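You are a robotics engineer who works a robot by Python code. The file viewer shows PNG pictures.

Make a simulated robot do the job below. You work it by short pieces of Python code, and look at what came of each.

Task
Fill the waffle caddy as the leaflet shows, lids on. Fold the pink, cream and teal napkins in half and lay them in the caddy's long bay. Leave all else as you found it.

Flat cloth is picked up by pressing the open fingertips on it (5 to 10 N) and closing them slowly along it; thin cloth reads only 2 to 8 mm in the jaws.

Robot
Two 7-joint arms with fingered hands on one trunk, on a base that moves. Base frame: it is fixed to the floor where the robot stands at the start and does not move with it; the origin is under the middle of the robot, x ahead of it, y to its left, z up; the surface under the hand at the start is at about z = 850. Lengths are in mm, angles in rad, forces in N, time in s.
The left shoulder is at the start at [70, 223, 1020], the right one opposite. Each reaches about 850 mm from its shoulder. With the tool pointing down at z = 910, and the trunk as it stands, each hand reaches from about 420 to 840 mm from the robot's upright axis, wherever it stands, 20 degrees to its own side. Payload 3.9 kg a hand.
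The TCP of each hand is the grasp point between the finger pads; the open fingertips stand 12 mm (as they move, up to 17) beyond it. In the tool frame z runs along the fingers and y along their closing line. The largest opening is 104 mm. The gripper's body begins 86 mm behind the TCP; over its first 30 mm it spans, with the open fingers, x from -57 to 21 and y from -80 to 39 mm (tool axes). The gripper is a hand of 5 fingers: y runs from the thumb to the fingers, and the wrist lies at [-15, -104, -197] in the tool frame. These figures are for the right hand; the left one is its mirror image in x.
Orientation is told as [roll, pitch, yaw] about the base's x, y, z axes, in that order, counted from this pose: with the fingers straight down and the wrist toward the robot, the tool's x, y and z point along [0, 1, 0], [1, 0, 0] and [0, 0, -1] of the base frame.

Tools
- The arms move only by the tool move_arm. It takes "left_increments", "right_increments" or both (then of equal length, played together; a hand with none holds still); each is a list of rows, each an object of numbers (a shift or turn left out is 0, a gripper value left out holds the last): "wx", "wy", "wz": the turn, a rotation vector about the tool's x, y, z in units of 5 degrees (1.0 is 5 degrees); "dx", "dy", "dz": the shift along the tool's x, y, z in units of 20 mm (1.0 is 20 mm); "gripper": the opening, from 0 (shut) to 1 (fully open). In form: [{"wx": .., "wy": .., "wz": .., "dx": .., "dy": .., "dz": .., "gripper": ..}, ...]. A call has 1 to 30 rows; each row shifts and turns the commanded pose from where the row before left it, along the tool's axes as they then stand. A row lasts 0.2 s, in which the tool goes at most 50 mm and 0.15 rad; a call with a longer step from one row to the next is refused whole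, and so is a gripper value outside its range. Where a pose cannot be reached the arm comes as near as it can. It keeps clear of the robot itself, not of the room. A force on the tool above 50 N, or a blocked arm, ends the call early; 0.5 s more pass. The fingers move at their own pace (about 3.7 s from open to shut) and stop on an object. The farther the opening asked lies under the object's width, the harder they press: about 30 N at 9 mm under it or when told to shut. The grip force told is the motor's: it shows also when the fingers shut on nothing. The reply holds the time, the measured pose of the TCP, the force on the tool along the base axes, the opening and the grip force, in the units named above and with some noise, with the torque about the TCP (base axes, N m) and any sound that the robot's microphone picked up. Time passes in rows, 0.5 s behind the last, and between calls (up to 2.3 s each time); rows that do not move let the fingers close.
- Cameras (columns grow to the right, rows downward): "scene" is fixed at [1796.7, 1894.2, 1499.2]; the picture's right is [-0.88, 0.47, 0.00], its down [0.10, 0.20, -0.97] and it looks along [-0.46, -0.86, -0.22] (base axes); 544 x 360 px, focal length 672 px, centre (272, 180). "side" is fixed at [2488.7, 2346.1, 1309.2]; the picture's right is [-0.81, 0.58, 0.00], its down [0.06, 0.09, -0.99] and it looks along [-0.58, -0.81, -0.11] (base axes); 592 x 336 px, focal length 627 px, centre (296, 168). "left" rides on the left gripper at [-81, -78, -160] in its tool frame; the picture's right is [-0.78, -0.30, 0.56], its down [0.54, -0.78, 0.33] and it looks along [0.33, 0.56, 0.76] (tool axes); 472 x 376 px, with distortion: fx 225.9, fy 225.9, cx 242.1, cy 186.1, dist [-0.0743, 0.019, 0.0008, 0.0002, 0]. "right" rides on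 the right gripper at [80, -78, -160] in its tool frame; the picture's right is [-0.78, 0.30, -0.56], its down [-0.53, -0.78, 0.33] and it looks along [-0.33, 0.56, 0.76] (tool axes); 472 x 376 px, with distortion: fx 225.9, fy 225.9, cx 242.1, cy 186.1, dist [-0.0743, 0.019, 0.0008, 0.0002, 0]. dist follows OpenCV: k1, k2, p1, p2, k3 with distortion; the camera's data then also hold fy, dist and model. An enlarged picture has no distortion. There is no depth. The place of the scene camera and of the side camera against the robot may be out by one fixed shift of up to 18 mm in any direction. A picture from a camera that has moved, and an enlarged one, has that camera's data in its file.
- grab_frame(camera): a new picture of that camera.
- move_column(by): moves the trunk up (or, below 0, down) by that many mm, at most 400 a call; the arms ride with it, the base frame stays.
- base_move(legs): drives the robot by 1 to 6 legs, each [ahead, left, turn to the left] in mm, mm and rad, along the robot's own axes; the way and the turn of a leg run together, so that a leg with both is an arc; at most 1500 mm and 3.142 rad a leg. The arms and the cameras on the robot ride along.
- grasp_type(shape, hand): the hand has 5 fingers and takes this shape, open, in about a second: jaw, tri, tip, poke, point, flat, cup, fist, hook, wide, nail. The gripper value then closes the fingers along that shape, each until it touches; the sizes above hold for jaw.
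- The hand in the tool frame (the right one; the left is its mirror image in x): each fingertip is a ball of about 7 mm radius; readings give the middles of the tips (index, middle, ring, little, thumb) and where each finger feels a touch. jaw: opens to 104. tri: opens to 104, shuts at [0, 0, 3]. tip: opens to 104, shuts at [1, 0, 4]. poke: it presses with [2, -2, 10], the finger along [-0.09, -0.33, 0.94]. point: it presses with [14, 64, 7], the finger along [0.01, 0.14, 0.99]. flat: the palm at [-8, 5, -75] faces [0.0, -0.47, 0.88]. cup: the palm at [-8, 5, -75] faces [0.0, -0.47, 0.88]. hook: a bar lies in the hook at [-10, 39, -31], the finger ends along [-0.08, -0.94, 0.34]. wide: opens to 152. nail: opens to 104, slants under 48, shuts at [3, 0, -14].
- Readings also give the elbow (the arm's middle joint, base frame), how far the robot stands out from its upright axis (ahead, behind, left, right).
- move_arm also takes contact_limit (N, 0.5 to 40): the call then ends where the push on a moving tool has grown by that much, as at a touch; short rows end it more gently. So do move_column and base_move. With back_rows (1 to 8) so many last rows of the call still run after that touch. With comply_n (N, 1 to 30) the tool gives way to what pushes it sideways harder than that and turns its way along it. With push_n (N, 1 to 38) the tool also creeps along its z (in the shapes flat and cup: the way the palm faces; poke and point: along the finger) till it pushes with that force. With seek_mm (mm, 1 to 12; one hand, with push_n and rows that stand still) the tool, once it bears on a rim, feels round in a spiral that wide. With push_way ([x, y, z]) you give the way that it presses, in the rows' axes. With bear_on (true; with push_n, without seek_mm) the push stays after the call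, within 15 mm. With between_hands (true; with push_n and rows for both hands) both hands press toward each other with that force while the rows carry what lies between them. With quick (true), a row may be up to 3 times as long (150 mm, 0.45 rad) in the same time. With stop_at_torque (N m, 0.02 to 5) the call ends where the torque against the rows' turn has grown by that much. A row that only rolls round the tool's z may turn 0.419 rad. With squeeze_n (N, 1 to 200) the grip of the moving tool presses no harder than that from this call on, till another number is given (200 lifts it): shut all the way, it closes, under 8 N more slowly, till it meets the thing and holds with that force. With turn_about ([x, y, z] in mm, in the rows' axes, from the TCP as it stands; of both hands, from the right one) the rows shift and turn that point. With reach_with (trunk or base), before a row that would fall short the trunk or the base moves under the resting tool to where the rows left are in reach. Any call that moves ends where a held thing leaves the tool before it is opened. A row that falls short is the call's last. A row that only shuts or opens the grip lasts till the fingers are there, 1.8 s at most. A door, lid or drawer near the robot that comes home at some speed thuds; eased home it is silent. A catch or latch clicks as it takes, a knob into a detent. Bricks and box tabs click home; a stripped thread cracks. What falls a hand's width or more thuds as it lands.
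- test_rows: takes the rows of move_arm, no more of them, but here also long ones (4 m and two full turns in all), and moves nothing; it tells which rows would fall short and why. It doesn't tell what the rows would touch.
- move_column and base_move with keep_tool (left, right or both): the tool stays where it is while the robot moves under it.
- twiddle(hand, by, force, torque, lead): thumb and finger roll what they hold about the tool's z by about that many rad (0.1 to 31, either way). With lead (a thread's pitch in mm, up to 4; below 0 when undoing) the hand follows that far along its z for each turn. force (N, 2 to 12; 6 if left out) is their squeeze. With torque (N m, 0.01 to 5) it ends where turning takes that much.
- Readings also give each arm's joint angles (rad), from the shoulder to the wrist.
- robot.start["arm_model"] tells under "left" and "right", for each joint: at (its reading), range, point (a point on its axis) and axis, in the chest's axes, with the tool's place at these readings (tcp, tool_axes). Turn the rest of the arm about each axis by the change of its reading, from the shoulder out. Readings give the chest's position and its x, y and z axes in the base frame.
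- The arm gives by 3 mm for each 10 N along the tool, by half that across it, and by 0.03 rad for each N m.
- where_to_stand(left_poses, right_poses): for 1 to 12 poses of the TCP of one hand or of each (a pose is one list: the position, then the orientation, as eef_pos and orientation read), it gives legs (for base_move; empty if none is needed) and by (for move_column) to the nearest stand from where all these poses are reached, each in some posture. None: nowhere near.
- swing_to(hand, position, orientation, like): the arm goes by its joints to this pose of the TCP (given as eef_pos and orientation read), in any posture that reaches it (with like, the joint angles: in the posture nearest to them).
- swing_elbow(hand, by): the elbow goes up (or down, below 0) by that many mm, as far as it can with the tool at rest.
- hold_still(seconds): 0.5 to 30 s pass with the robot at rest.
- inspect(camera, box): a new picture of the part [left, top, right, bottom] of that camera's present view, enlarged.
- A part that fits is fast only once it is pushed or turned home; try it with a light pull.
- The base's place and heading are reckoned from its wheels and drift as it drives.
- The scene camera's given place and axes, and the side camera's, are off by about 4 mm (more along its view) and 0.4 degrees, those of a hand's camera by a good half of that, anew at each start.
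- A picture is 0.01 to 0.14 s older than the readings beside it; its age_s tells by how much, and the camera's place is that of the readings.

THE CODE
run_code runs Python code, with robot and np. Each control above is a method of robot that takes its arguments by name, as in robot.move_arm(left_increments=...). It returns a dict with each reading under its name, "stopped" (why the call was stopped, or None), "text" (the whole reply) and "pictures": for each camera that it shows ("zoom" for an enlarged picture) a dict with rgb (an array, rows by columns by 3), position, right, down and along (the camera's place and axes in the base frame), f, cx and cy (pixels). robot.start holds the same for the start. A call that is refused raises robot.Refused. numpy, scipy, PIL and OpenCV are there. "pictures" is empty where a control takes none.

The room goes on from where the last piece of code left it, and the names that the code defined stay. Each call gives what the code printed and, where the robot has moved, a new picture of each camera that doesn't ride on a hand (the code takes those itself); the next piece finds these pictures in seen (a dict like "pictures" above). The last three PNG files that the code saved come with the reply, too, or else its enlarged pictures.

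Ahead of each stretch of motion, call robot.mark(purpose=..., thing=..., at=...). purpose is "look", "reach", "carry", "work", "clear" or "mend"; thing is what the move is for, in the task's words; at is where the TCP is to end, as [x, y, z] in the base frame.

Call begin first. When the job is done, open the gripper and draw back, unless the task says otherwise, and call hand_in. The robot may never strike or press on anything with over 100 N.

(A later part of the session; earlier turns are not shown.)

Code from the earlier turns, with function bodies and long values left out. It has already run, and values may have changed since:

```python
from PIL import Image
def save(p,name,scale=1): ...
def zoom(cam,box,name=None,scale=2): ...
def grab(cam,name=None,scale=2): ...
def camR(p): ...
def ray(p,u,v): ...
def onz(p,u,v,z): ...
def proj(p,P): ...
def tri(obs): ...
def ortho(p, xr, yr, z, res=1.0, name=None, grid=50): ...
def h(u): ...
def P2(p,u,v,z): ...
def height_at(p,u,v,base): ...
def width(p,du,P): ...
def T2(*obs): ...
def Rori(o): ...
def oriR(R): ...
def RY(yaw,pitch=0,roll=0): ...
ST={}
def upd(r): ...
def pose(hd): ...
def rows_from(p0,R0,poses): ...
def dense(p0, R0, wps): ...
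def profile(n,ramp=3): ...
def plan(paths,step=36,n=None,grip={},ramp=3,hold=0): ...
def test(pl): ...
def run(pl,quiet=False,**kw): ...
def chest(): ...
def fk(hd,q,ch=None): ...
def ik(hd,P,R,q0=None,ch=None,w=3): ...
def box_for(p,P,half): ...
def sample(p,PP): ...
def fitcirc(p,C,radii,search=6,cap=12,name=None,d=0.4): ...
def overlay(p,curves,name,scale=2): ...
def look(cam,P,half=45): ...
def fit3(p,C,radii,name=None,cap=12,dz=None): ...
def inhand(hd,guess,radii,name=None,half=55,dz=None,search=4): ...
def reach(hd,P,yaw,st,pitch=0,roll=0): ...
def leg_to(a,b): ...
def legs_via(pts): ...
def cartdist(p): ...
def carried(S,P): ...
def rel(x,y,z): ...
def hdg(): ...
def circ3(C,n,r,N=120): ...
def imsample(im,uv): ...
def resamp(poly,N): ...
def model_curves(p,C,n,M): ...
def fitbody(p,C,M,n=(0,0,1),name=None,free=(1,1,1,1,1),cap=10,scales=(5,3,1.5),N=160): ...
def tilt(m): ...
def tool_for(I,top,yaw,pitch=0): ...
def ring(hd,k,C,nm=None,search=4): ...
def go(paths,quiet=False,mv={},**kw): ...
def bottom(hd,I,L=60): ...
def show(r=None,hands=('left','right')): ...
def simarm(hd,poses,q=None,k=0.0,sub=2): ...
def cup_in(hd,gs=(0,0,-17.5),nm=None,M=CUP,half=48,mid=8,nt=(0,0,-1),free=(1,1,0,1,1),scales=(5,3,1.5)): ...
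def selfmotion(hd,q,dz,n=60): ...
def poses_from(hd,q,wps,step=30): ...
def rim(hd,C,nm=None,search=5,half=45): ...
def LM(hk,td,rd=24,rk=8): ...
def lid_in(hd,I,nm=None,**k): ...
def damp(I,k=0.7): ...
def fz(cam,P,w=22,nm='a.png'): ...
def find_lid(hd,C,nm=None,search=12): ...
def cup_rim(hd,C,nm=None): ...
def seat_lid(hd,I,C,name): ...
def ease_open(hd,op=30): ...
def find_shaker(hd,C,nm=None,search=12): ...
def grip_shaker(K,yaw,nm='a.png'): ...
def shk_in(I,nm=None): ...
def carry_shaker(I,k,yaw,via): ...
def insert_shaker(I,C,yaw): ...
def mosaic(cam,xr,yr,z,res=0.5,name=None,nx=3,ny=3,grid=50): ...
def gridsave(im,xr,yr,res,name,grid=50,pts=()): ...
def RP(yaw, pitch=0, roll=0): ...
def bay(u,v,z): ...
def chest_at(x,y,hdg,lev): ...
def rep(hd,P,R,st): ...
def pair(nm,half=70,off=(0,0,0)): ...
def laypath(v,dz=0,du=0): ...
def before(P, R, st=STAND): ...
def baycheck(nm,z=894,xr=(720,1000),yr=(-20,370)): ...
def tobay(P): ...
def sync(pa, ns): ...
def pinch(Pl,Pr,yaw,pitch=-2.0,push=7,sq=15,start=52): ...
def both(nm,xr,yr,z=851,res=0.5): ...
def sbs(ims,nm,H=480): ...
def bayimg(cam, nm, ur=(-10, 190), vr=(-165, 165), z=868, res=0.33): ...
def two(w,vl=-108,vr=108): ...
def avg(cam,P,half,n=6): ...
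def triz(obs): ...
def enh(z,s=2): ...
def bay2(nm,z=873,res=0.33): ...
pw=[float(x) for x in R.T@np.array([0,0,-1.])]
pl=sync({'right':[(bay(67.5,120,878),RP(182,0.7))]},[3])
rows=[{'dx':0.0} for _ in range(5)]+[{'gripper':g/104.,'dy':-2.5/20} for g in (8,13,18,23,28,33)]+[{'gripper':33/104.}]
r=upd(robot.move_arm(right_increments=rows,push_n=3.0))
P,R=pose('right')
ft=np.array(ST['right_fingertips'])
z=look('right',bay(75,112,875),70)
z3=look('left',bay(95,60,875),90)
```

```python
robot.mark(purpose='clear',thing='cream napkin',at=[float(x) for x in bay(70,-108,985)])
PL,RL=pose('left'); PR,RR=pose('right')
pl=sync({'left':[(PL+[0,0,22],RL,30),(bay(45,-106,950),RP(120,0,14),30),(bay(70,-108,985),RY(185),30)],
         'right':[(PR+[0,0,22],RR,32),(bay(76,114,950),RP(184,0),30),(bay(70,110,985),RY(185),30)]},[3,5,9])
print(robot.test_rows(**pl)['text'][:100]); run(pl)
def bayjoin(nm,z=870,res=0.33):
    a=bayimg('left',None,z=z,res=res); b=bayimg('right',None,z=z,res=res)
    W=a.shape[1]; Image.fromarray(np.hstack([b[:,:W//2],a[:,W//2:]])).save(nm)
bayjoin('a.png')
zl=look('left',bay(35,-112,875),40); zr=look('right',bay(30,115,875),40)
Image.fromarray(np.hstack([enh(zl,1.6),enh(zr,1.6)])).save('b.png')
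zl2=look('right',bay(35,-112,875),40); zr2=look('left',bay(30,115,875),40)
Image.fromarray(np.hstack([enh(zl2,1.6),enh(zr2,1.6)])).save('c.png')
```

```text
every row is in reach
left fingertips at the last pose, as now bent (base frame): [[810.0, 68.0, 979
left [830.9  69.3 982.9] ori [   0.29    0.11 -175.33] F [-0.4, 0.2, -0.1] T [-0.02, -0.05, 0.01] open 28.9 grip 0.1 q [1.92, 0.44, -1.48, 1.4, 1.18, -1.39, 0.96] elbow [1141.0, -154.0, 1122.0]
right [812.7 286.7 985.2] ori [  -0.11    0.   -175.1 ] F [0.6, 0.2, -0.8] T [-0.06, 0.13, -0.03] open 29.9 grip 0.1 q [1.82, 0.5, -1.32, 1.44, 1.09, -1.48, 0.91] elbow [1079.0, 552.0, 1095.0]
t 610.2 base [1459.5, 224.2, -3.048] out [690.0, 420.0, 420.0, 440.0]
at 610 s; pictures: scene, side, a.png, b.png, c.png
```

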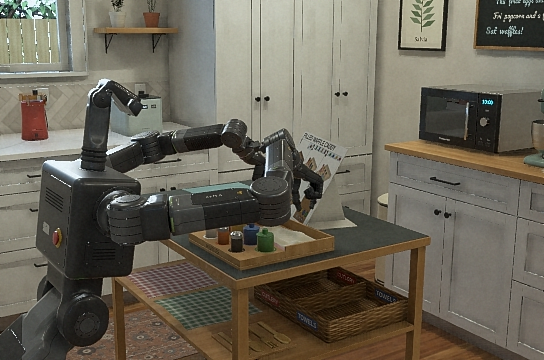

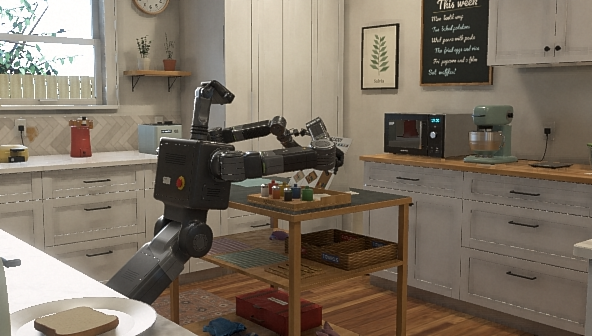

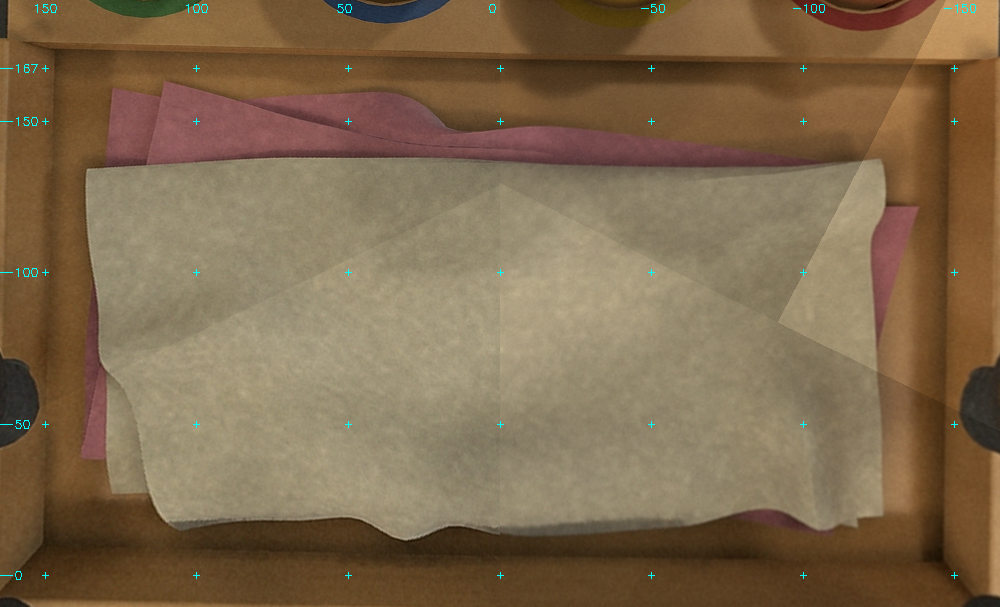

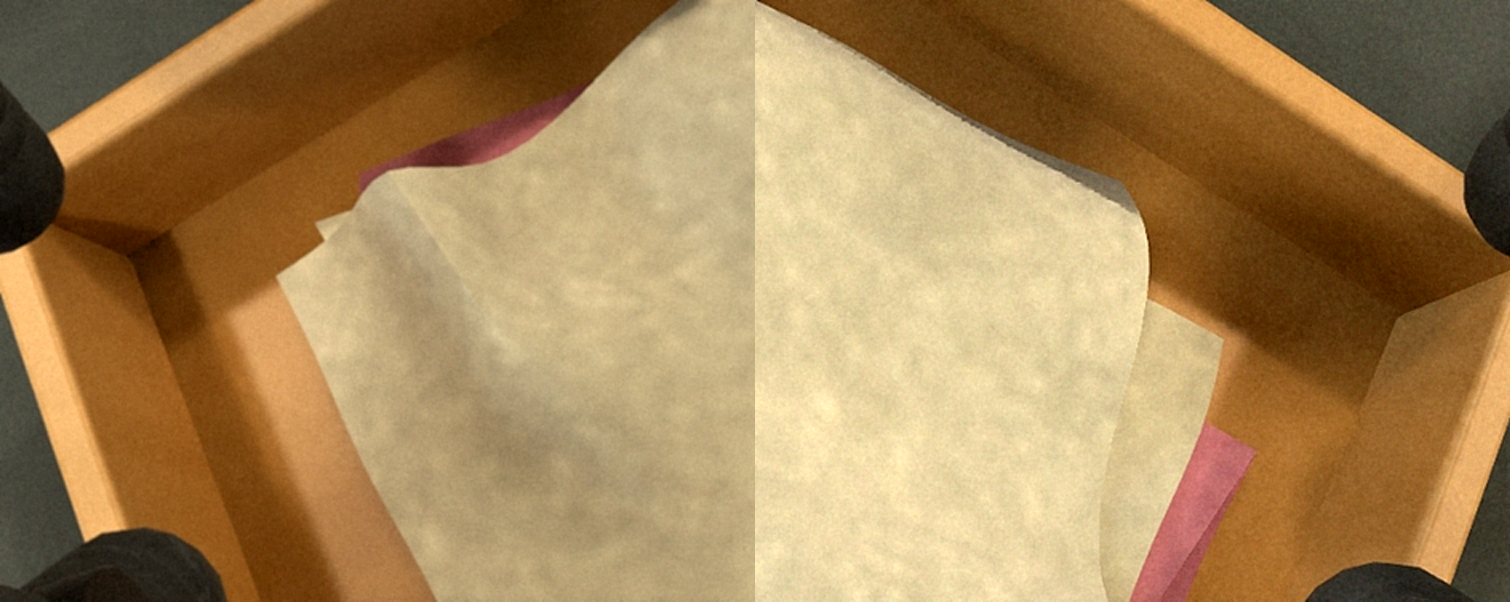

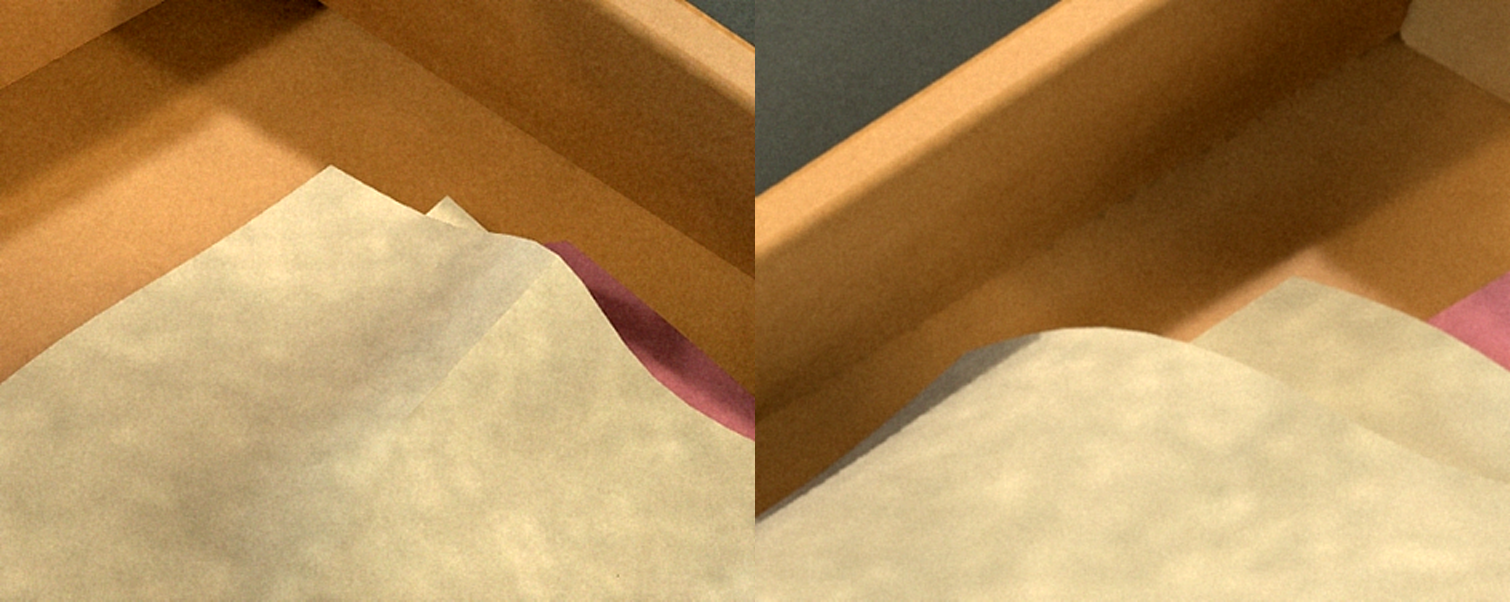

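```python
s=1.6; f=lambda x:(x+0.5)/s-0.5
for nm,l,r in (('top',(965-755,352),(1120-755,180)),('bottom',(1293-755,278),(1223-755,339))):
    X,e=tri([(zr2,f(l[0]),f(l[1])),(zr,f(r[0]),f(r[1]))]); print(nm,tobay(X),np.round(e,1))
for nm,l,r in (('topL',(277,276),(331,166)),('bottomL',(315,223),(447,196)),('crest',(390,169),(556,256))):
    X,e=tri([(zl,f(l[0]),f(l[1])),(zl2,f(r[0]),f(r[1]))]); print(nm,tobay(X),np.round(e,1))
a=look('right',bay(20,108,870),22); b=look('left',bay(20,108,870),25)
Image.fromarray(np.hstack([enh(b,1.6),enh(a,1.6)])).save('b.png')
```

```text
top [ -2.  116.2 -26. ] [0.7 0.7]
bottom [ 10.4 142.8 -29.2] [0.6 0.6]
topL [  14.  -129.7   -3.9] [1.8 1.8]
bottomL [  10.8 -120.5   -2.1] [1.8 1.8]
crest [  17.3 -102.6   12.9] [1.5 1.5]
at 610 s; pictures: b.png
```

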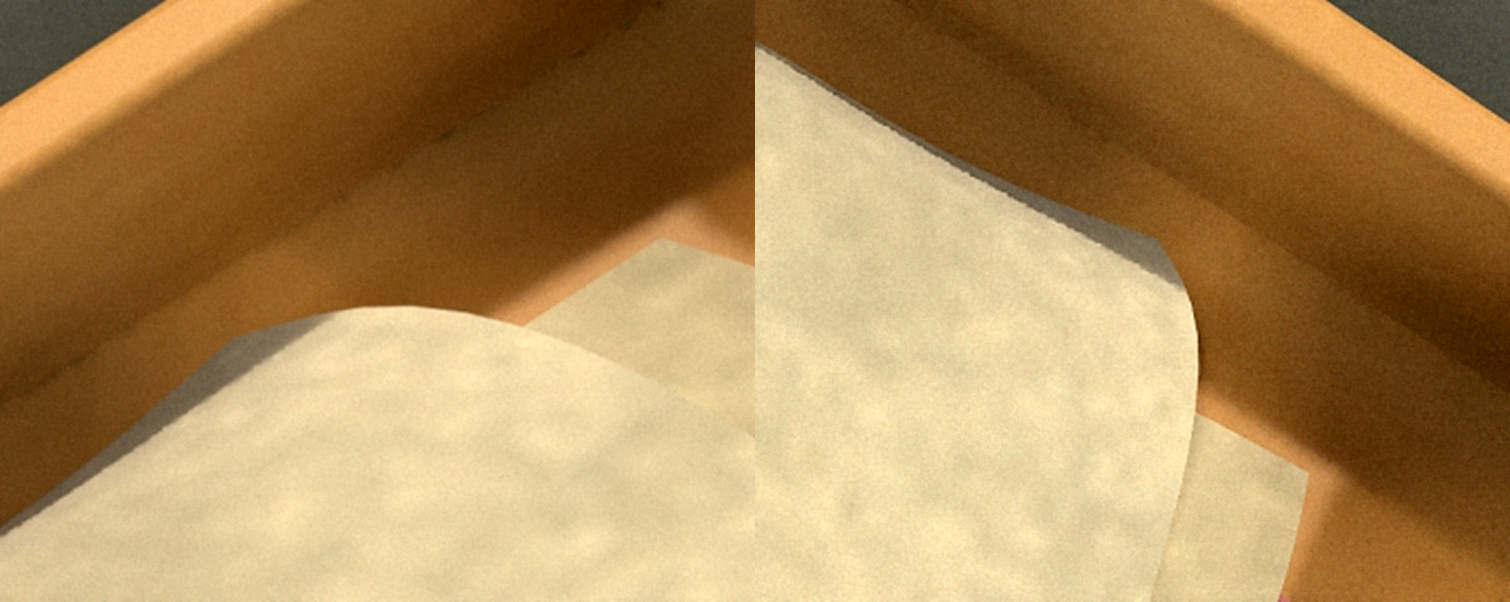

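```python
baycheck('b.png',894)
Rg=RP(185,-19); ft=np.array(ST['right_fingertips']); print(ft[0],ft[4])
tip=bay(23,100,862+7+22); Pg=tip-Rg@ft[0]; print(tobay(Pg),tobay(Pg+Rg@ft[4]))
for q in ([-15,-104,-197],[0,-80,-86],[0,-80,-116],[80,-78,-160]): print(tobay(Pg+Rg@np.array(q)))
print(rep('right',Pg-[0,0,22],Rg,(1459.5,224.2,-174.6,35)))
```

```text
[-0.1 21.7  4.6] [  0.1 -23.4   2.2]
[45.  99.9 26.3] [66.4 99.7 16.6]
[207.5 114.6 178.7]
[148.7  99.7  81.6]
[158.4  99.7 109.9]
[170.7  19.6 152.2]
('right', 0.0, 0.78, [1.41, 0.55, -1.27, 1.64, 0.45, -1.23, 1.13], [1095.0, 567.0, 979.0])
at 610 s; pictures: b.png
```

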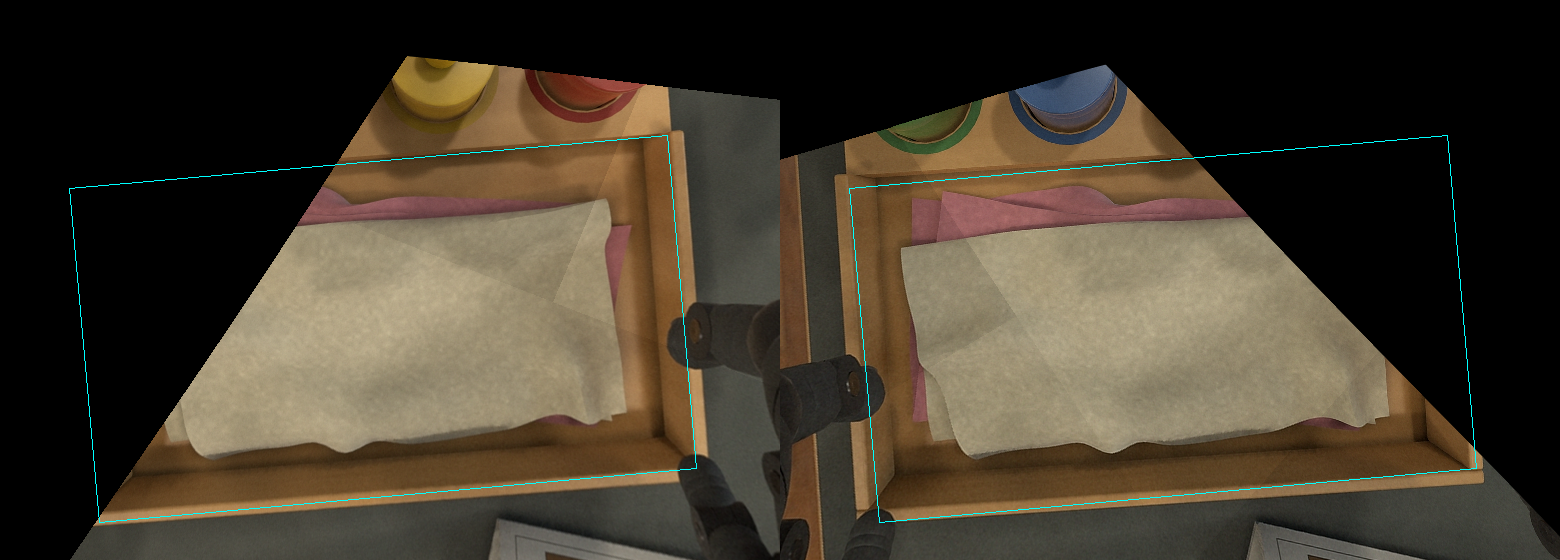

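```python
Rg=RP(185,8); fi=np.array([4,58,3.])
tip=bay(23,100,862+7+24); Pg=tip-Rg@fi; print(tobay(Pg))
robot.mark(purpose='mend',thing='cream napkin',at=[float(x) for x in Pg-[0,0,22]])
pl=sync({'right':[(Pg+[0,0,45],RP(185,6),104),(Pg,Rg,104)]},[8,7]); print(robot.test_rows(**pl)['text'][:100]); r=run(pl)
P,R=pose('right'); ft=np.array(ST['right_fingertips']); print(ft[0],ft[4],[tobay(P+R@ft[i]) for i in (0,4)])
z=look('right',bay(25,105,875),45); Image.fromarray(enh(z)).save('a.png')
bayimg('right','b.png',ur=(-20,170),vr=(20,170),z=872,res=0.25)
```

```text
[ 80.  103.9  42. ]
every row is in reach
right fingertips at the last pose, as now bent (base frame): [[801.0, 280.0, 8
right [822.8 282.  904.2] ori [   0.      8.02 -174.58] F [0.7, 0.4, -0.6] T [-0.07, 0.13, -0.01] open 104.0 grip 0.1 q [1.69, 0.48, -1.35, 1.4, 1.11, -1.46, 0.9] elbow [1074.9, 545.0, 1057.0]
t 613.7 base [1459.5, 224.2, -3.048] out [700.0, 420.0, 420.0, 430.0]
[-0.5 58.5  1.5] [ -0.1 -58.9   2.4] [array([ 22.1, 104.2,  32.6]), array([138.5, 104.5,  48. ])]
at 614 s; pictures: scene, side, a.png, b.png
```

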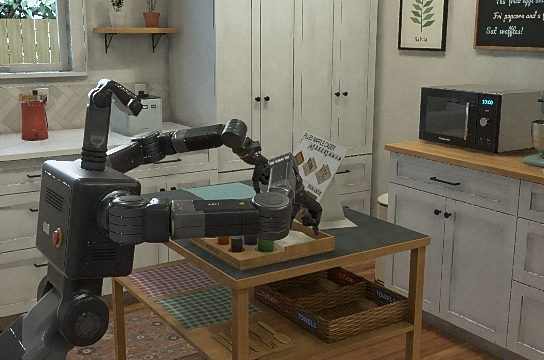

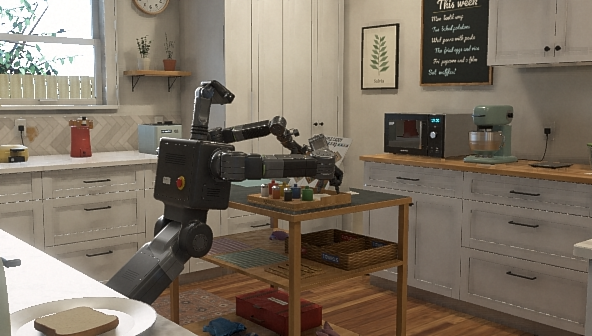

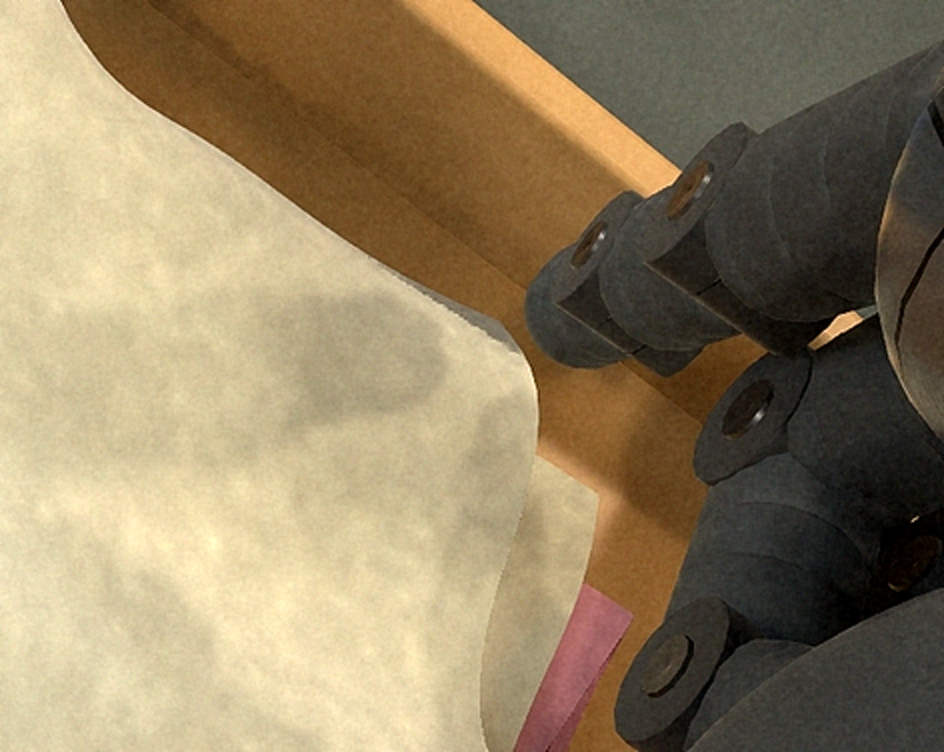

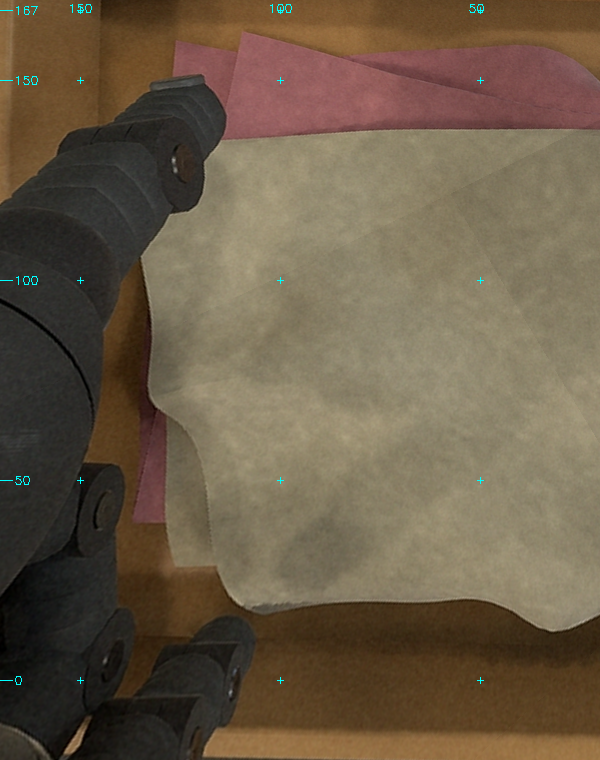

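```python
P,R=pose('right'); ft=np.array(ST['right_fingertips']); fi=ft[0]
tp=lambda u,v,hh: bay(u,v,862+hh)-Rg@fi
pl=sync({'right':[(tp(20,102,13),Rg)]},[4]); run(pl,quiet=True)
P,R=pose('right'); pw=[float(x) for x in R.T@np.array([0,0,-1.])]
pl=sync({'right':[(tp(21,121,tobay(P+R@fi)[2]),Rg)]},[6])
rows=[{'dx':0.0} for _ in range(6)]+pl['right_increments']+[{'dx':0.0}]
r=upd(robot.move_arm(right_increments=rows,push_n=2.0,push_way=pw)); show(r,['right'])
P,R=pose('right'); ft=np.array(ST['right_fingertips']); print([tobay(P+R@ft[i]) for i in (0,4)])
z=look('right',bay(25,110,870),45); Image.fromarray(enh(z)).save('a.png')
bay2('b.png',z=868,res=0.4)
```

```text
right [819.9 297.2 878.7] ori [   0.      7.68 -174.98] F [0.6, -0.3, 2.3] T [-0.11, 0.26, 0.03] open 102.7 grip 0.1 q [1.66, 0.52, -1.38, 1.43, 1.09, -1.4, 0.91] elbow [1080.0, 558.0, 1046.0]
t 617.6 base [1459.5, 224.2, -3.048] out [700.0, 420.0, 420.0, 440.0]
[array([ 22.5, 119.2,   6.1]), array([138.4, 119.4,  23.4])]
at 618 s; pictures: scene, side, a.png, b.png
```

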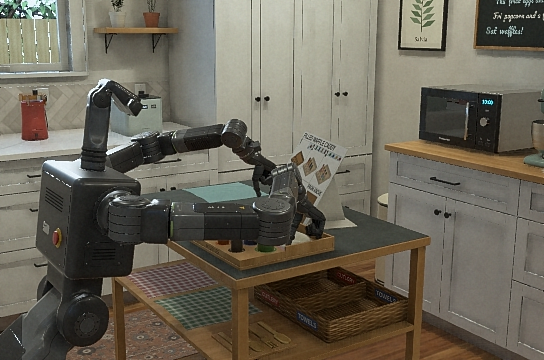

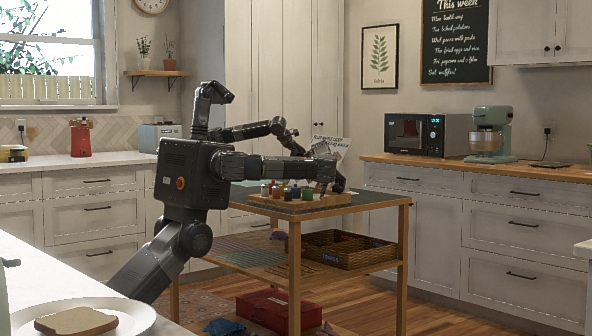

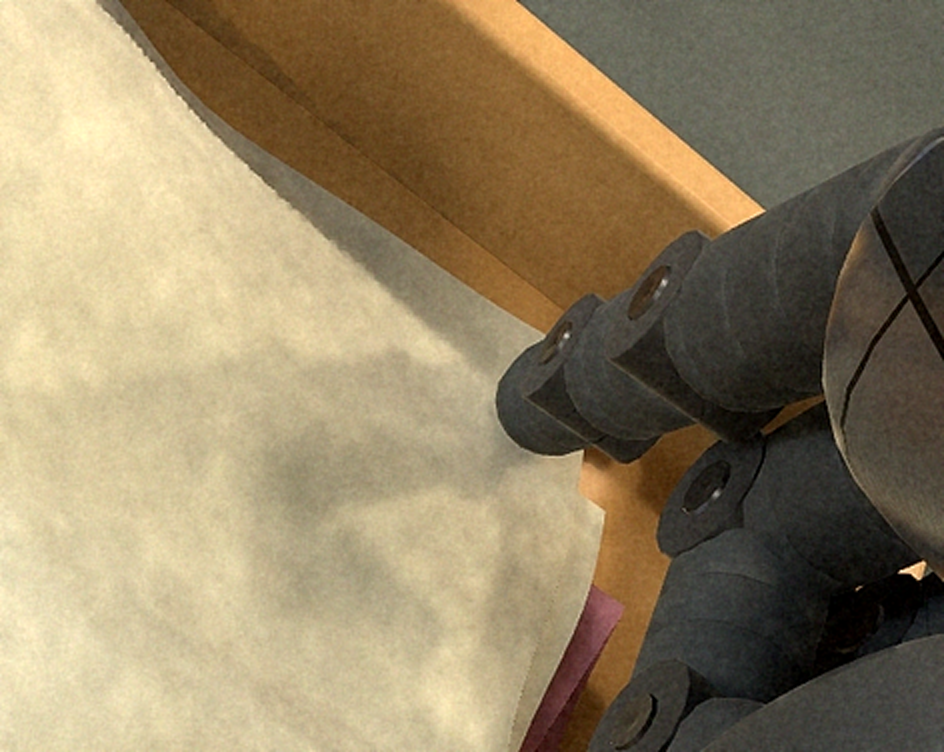

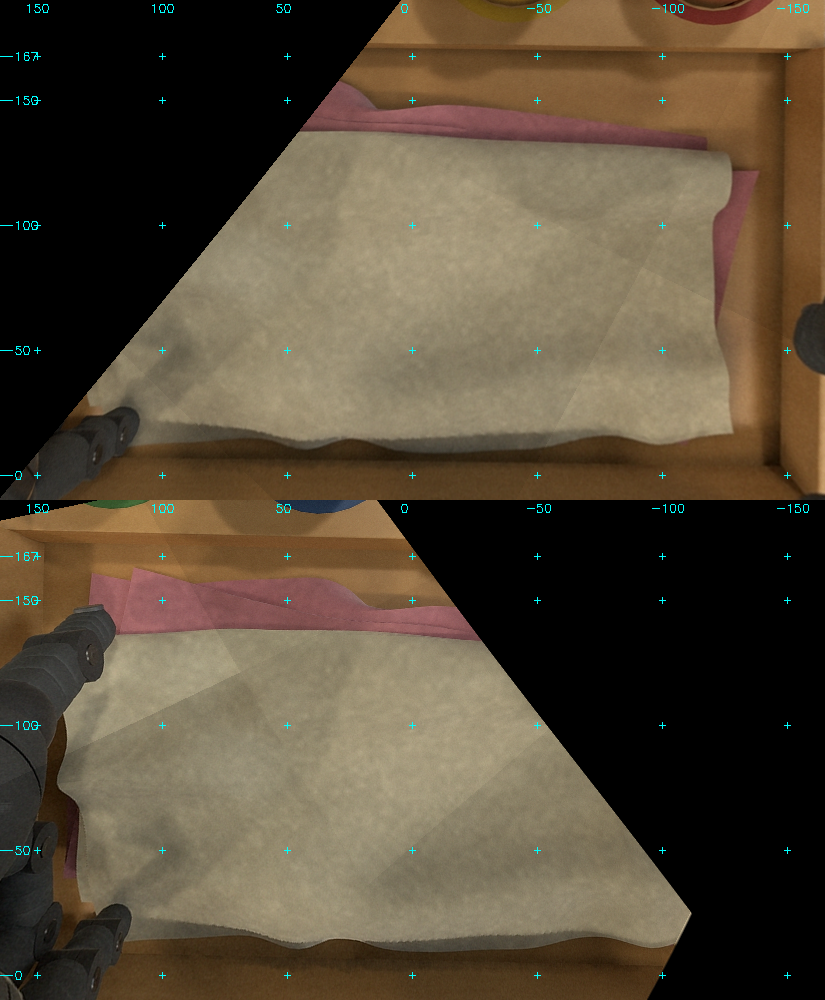

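```python
robot.mark(purpose='clear',thing='cream napkin',at=[float(x) for x in bay(70,108,985)])
P,R=pose('right')
pl=sync({'right':[(P+[0,0,25],R,104),(bay(70,108,985),RY(185),30)]},[3,7]); print(robot.test_rows(**pl)['text'][:100]); run(pl)
bayjoin('a.png',z=868)
```

```text
every row is in reach
right fingertips at the last pose, as now bent (base frame): [[754.0, 281.0, 9
right [812.9 285.9 983.8] ori [   0.17    0.29 -175.1 ] F [0.6, 0.4, -0.6] T [-0.08, 0.12, -0.01] open 28.1 grip 0.1 q [1.82, 0.5, -1.32, 1.44, 1.1, -1.48, 0.91] elbow [1078.0, 551.0, 1093.0]
t 620.2 base [1459.5, 224.2, -3.048] out [690.0, 420.0, 420.0, 440.0]
at 620 s; pictures: scene, side, a.png
```

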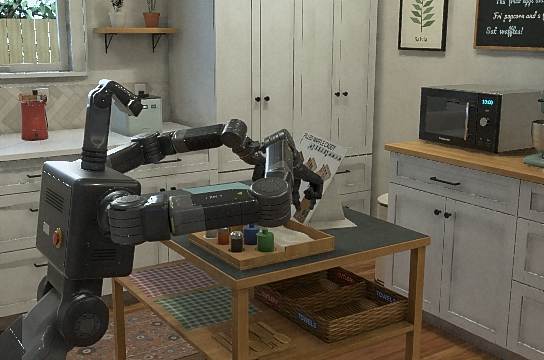

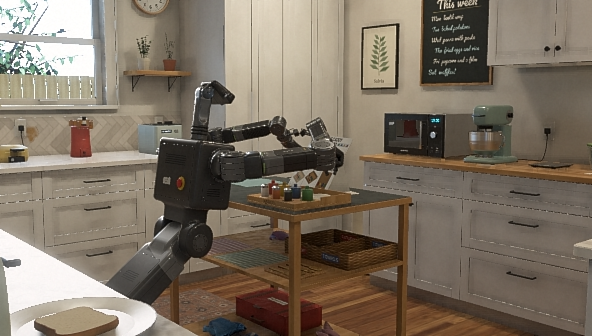

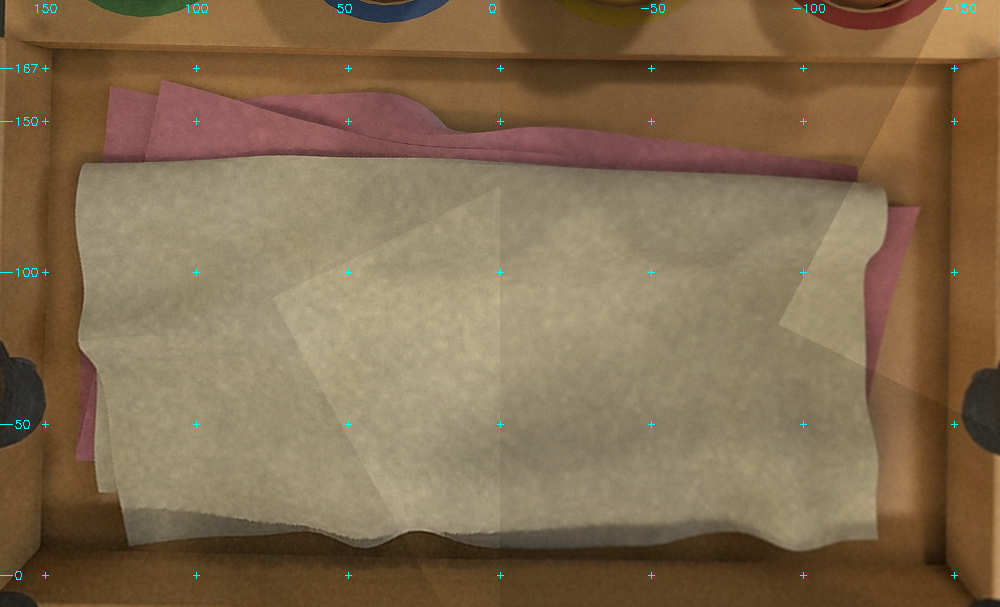

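```python
L,S=legs_via([(1520,-455,-176.5)]); print(L,min(cartdist(p) for p in S))
robot.mark(purpose='reach',thing='teal napkin',at=[714.,-503.,862.])
r=upd(robot.base_move(legs=[[float(x) for x in l] for l in L])); show(r)
both('a.png',(520,920),(-700,-300),z=851,res=0.45)
```

```text
[[-7.842799754912618, 681.8741272378418, -0.03250612976999179]] 341.632210300668
left [ 881.4 -609.1  983.1] ori [   0.4     0.11 -177.62] F [-0.5, 0.2, -0.2] T [-0.02, -0.05, 0.0] open 28.9 grip 0.0 q [1.92, 0.44, -1.48, 1.4, 1.18, -1.4, 0.96] elbow [1182.0, -845.0, 1121.0]
right [ 871.8 -392.1  983.1] ori [   0.17    0.29 -177.39] F [0.7, 0.5, -0.5] T [-0.07, 0.12, 0.0] open 28.1 grip 0.0 q [1.81, 0.5, -1.32, 1.44, 1.09, -1.48, 0.91] elbow [1148.0, -139.0, 1092.0]
t 624.3 base [1518.3, -482.7, -3.091] out [690.0, 420.0, 410.0, 440.0]
at 624 s; pictures: scene, side, a.png
```

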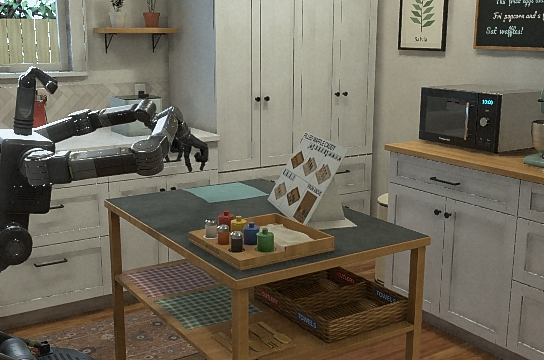

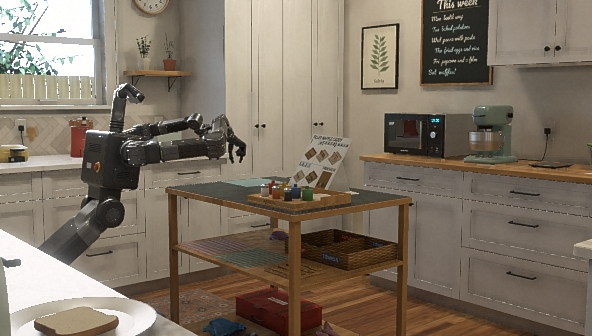

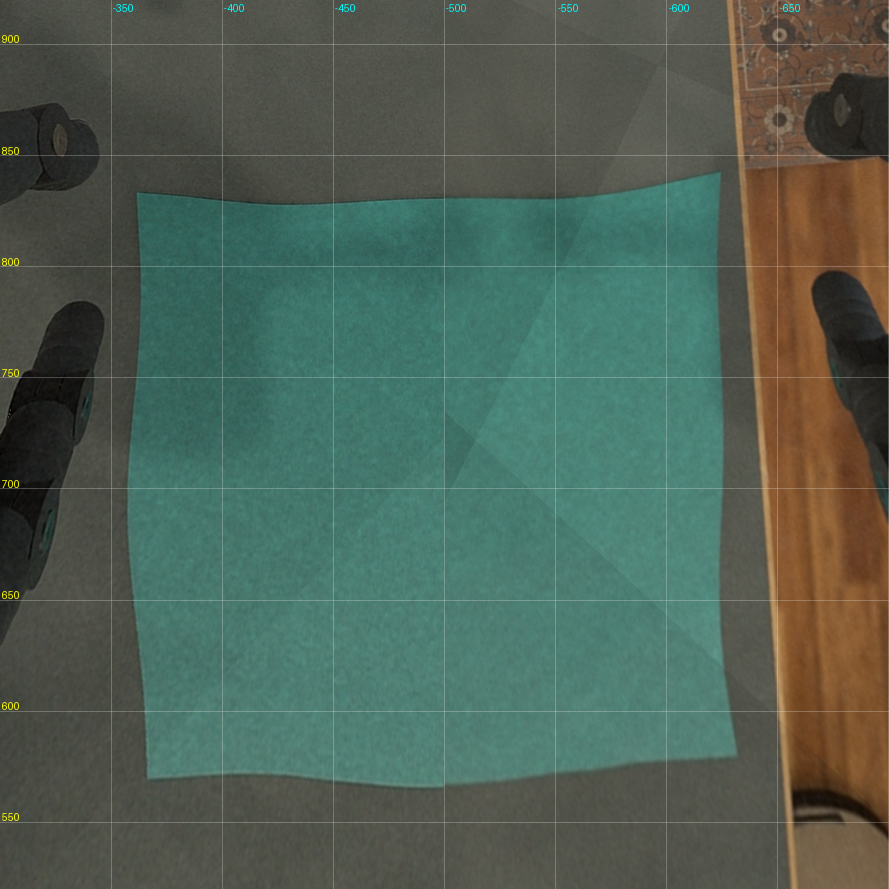

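```python
b=ST['robot x, y, heading']; print(cartdist(b))
for lev in (-40,-70,-100):
    for hd,P in (('left',[708,-601,860]),('right',[701,-385,860]),('left',[708,-601,1010]),('right',[701,-385,1010])):
        print(lev,P[2],rep(hd,P,RP(181.9,0.7),(b[0],b[1],np.degrees(b[2]),lev)))
both('a.png',(540,860),(-660,-340),z=851,res=0.33)
```

```text
337.3264813271174
-40 860 ('left', 7.0, 0.11, [1.97, -0.14, -1.5, 0.14, 1.35, -1.08, 0.3], [1115.0, -664.0, 1017.0])
-40 860 ('right', 0.1, 0.36, [1.91, 0.07, -1.22, 0.39, 1.06, -1.17, 0.35], [1088.0, -280.0, 1005.0])
-40 1010 ('left', 36.1, 0.1, [2.18, -0.14, -1.23, 0.13, 1.16, -1.25, 0.26], [1132.0, -664.0, 1087.0])
-40 1010 ('right', 25.3, 0.1, [2.17, -0.05, -1.01, 0.13, 0.95, -1.29, 0.19], [1111.0, -315.0, 1090.0])
-70 860 ('left', 0.7, 0.21, [2.07, -0.09, -1.49, 0.25, 1.34, -1.16, 0.35], [1101.0, -679.0, 1001.0])
-70 860 ('right', 0.0, 0.52, [1.99, 0.14, -1.21, 0.56, 1.05, -1.27, 0.42], [1074.0, -257.0, 981.0])
-70 1010 ('left', 35.3, 0.1, [2.28, -0.14, -1.19, 0.13, 1.13, -1.31, 0.25], [1124.0, -664.0, 1070.0])
-70 1010 ('right', 24.6, 0.1, [2.27, -0.05, -1.03, 0.13, 0.98, -1.34, 0.19], [1103.0, -316.0, 1073.0])
-100 860 ('left', 0.1, 0.39, [2.16, -0.01, -1.45, 0.43, 1.3, -1.25, 0.44], [1088.0, -707.0, 983.0])
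-100 860 ('right', 0.0, 0.58, [2.07, 0.18, -1.2, 0.65, 1.05, -1.35, 0.46], [1062.0, -245.0, 960.0])
-100 1010 ('left', 36.2, 0.1, [2.37, -0.14, -1.03, 0.13, 0.98, -1.37, 0.25], [1118.0, -665.0, 1053.0])
-100 1010 ('right', 25.5, 0.1, [2.37, -0.05, -1.05, 0.13, 1.01, -1.4, 0.19], [1096.0, -316.0, 1056.0])
at 624 s; pictures: a.png
```

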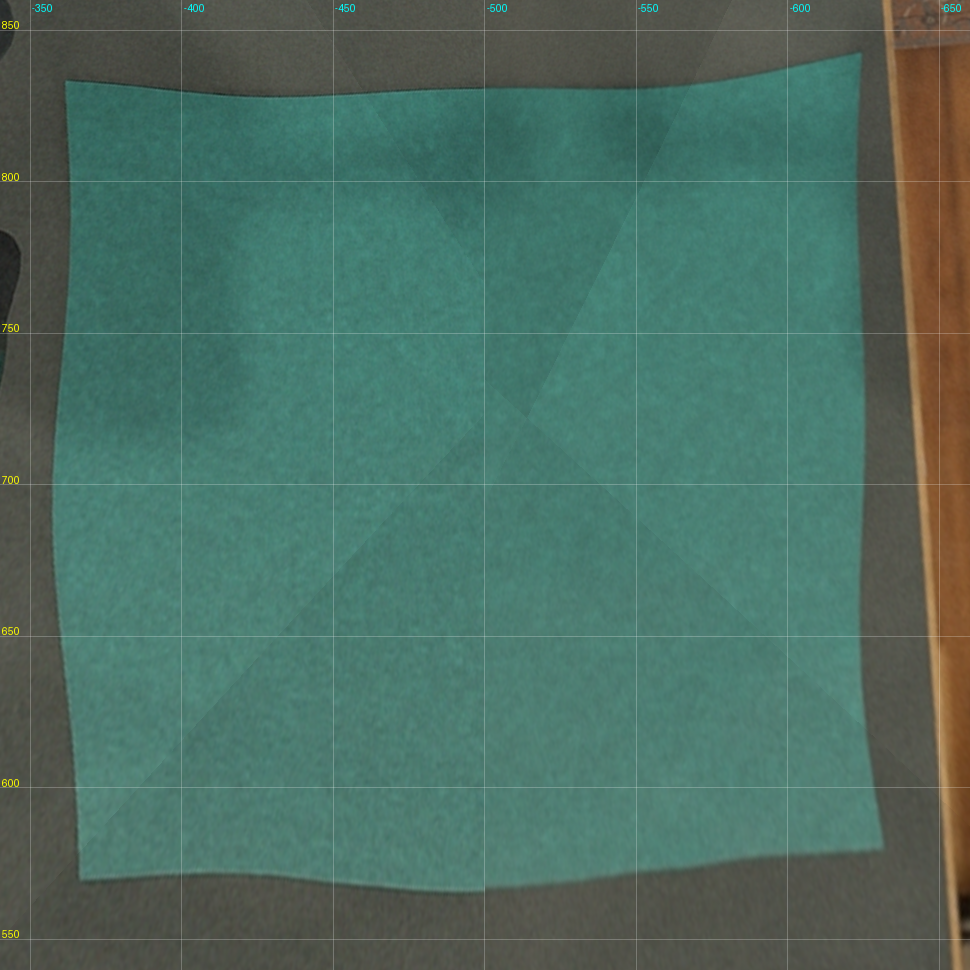

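```python
robot.mark(purpose='reach',thing='teal napkin',at=[708.,-601.,862.])
r=upd(robot.move_column(by=-140,keep_tool='both')); show(r); print(r['trunk travel left (down, up)'])
Rt=RP(181.9,0.7)
TL=np.array([708,-601,861.7]); TR=np.array([701,-385,861.7])
pl=sync({'left':[(TL+[45,0,62],Rt,30),(TL+[0,0,18],Rt,30)],'right':[(TR+[45,0,62],Rt,30),(TR+[0,0,18],Rt,30)]},[6,5])
t=robot.test_rows(**pl)['text']; print(t[:400])
if 'every row is in reach' in t:
    run(pl); both('a.png',(540,860),(-660,-340),z=851,res=0.33)
```

```text
left [ 882.1 -610.1  984.7] ori [   0.29    0.11 -177.62] F [-0.4, 0.3, 0.0] T [-0.03, -0.05, 0.02] open 28.9 grip 0.1 q [2.44, 0.4, -1.27, 1.36, 1.34, -1.74, 0.9] elbow [1133.0, -837.0, 1027.0]
right [ 872.5 -393.2  985.1] ori [   0.17    0.17 -177.27] F [0.5, 0.2, -0.4] T [-0.05, 0.1, -0.02] open 28.1 grip 0.1 q [2.35, 0.44, -1.12, 1.4, 1.24, -1.84, 0.86] elbow [1091.0, -158.0, 1002.0]
t 627.1 base [1518.3, -482.7, -3.091] out [690.0, 460.0, 410.0, 420.0]
[-44.0, 347.0]
every row is in reach
left fingertips at the last pose, as now bent (base frame): [[685.0, -601.0, 874.0], [711.0, -609.0, 926.0], [714.0, -625.0, 933.0], [717.0, -636.0, 940.0], [729.0, -600.0, 875.0]]
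right fingertips at the last pose, as now bent (base frame): [[679.0, -385.0, 873.0], [703.0, -375.0, 925.0], [706.0, -359.0, 934.0], [706.0, -348.0, 940.0], [723.0, -384.0, 875.0]]
left [ 705.8 -600.1  878.8] ori [   0.11    0.8  -178.19] F [-0.2, 0.2, -0.1] T [-0.03, -0.01, 0.01] open 29.1 grip 0.0 q [2.27, -0.05, -1.3, 0.35, 1.19, -1.32, 0.38] elbow [1088.0, -692.0, 982.0]
right [ 699.4 -384.6  878.2] ori [  -0.11    0.92 -178.19] F [0.7, 0.4, -0.5] T [-0.08, 0.13, 0.01] open 28.1 grip 0.0 q [2.21, 0.16, -1.18, 0.61, 1.06, -1.41, 0.43] elbow [1060.0, -250.0, 964.0]
t 630.0 base [1518.3, -482.7, -3.091] out [860.0, 460.0, 280.0, 330.0]
at 630 s; pictures: scene, side, a.png
```

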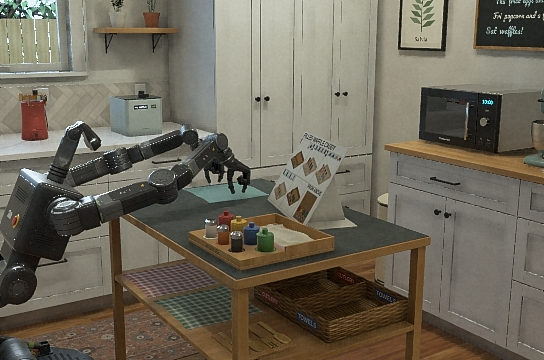

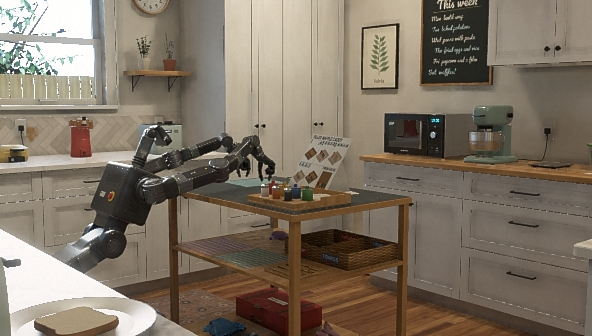

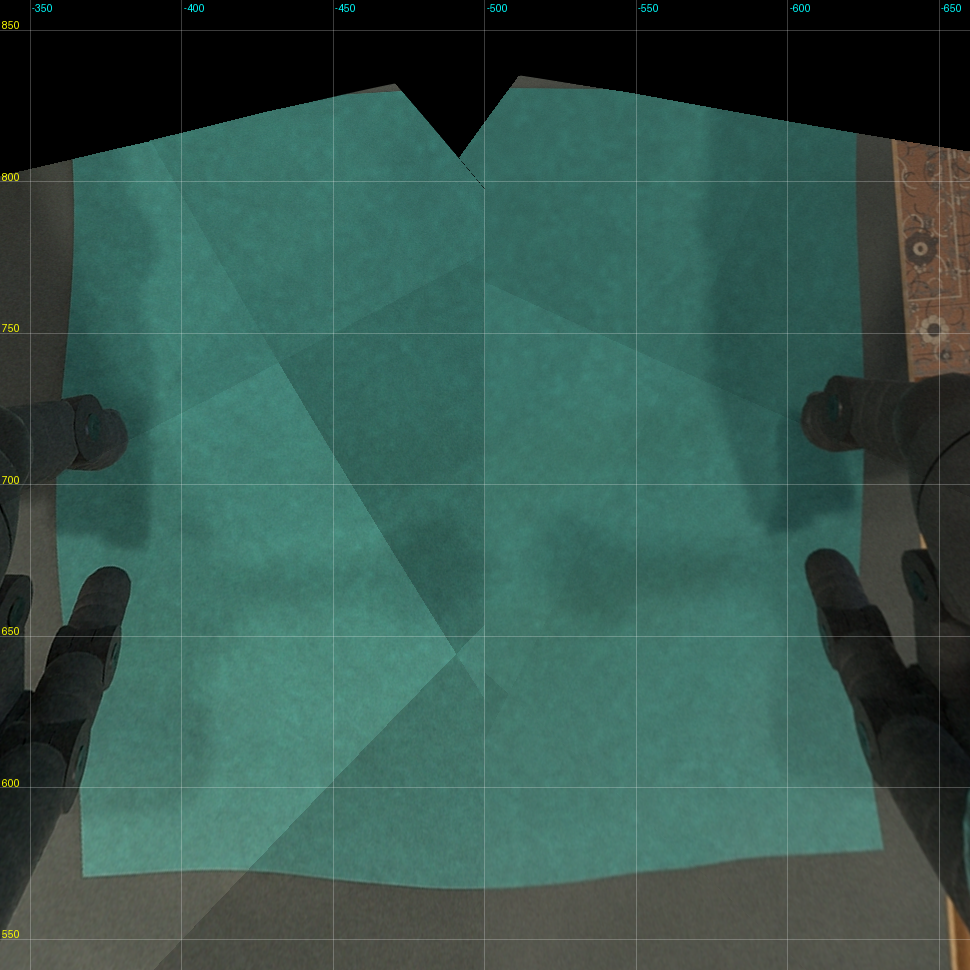

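```python
r0=upd(robot.hold_still(seconds=0.5)) if False else None
T0={hd:np.array(ST[hd+'_ft_torque']) for hd in('left','right')}
pl=sync({'left':[(TL+[0,0,5],Rt)],'right':[(TR+[0,0,5],Rt)]},[2])
pl={k:v+[{'dx':0.0} for _ in range(7)] for k,v in pl.items()}
r=upd(robot.move_arm(**pl,push_n=6.0)); show(r)
for hd in('left','right'):
    P,R=pose(hd); ft=np.array(ST[hd+'_fingertips']); print(hd,np.array(ST[hd+'_ft_torque'])-T0[hd],[(P+R@ft[i]).round(1).tolist() for i in (0,4)],r.get(hd+'_touch'))
pair('a.png',55)
```

```text
left_mean force : [-1.68, 0.61, 5.92]
   right_mean force : [0.19, 0.37, 5.43]
   right_touch : [[2.5, 19.9, 12.1], None, None, None, None]
left [ 709.5 -601.7  862.1] ori [   0.11    0.4  -178.19] F [1.4, 0.7, 3.9] T [-0.02, -0.01, -0.01] open 28.3 grip 0.0 q [2.22, 0.04, -1.31, 0.53, 1.16, -1.33, 0.47] elbow [1084.0, -720.0, 967.0]
right [ 702.4 -384.8  861.1] ori [   0.      0.4  -178.19] F [1.4, 0.3, 2.9] T [-0.11, 0.11, 0.01] open 26.0 grip 0.0 q [2.16, 0.2, -1.18, 0.72, 1.04, -1.4, 0.49] elbow [1058.0, -235.0, 949.0]
t 632.3 base [1518.4, -482.7, -3.091] out [860.0, 460.0, 290.0, 350.0]
left [ 0.01  0.   -0.02] [[689.7, -601.3, 857.9], [732.2, -600.7, 859.3]] None
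right [-0.03 -0.02  0.  ] [[683.4, -386.1, 858.4], [720.9, -384.2, 859.1]] [[2.5, 19.9, 12.1], None, None, None, None]
at 632 s; pictures: scene, side, a.png
```

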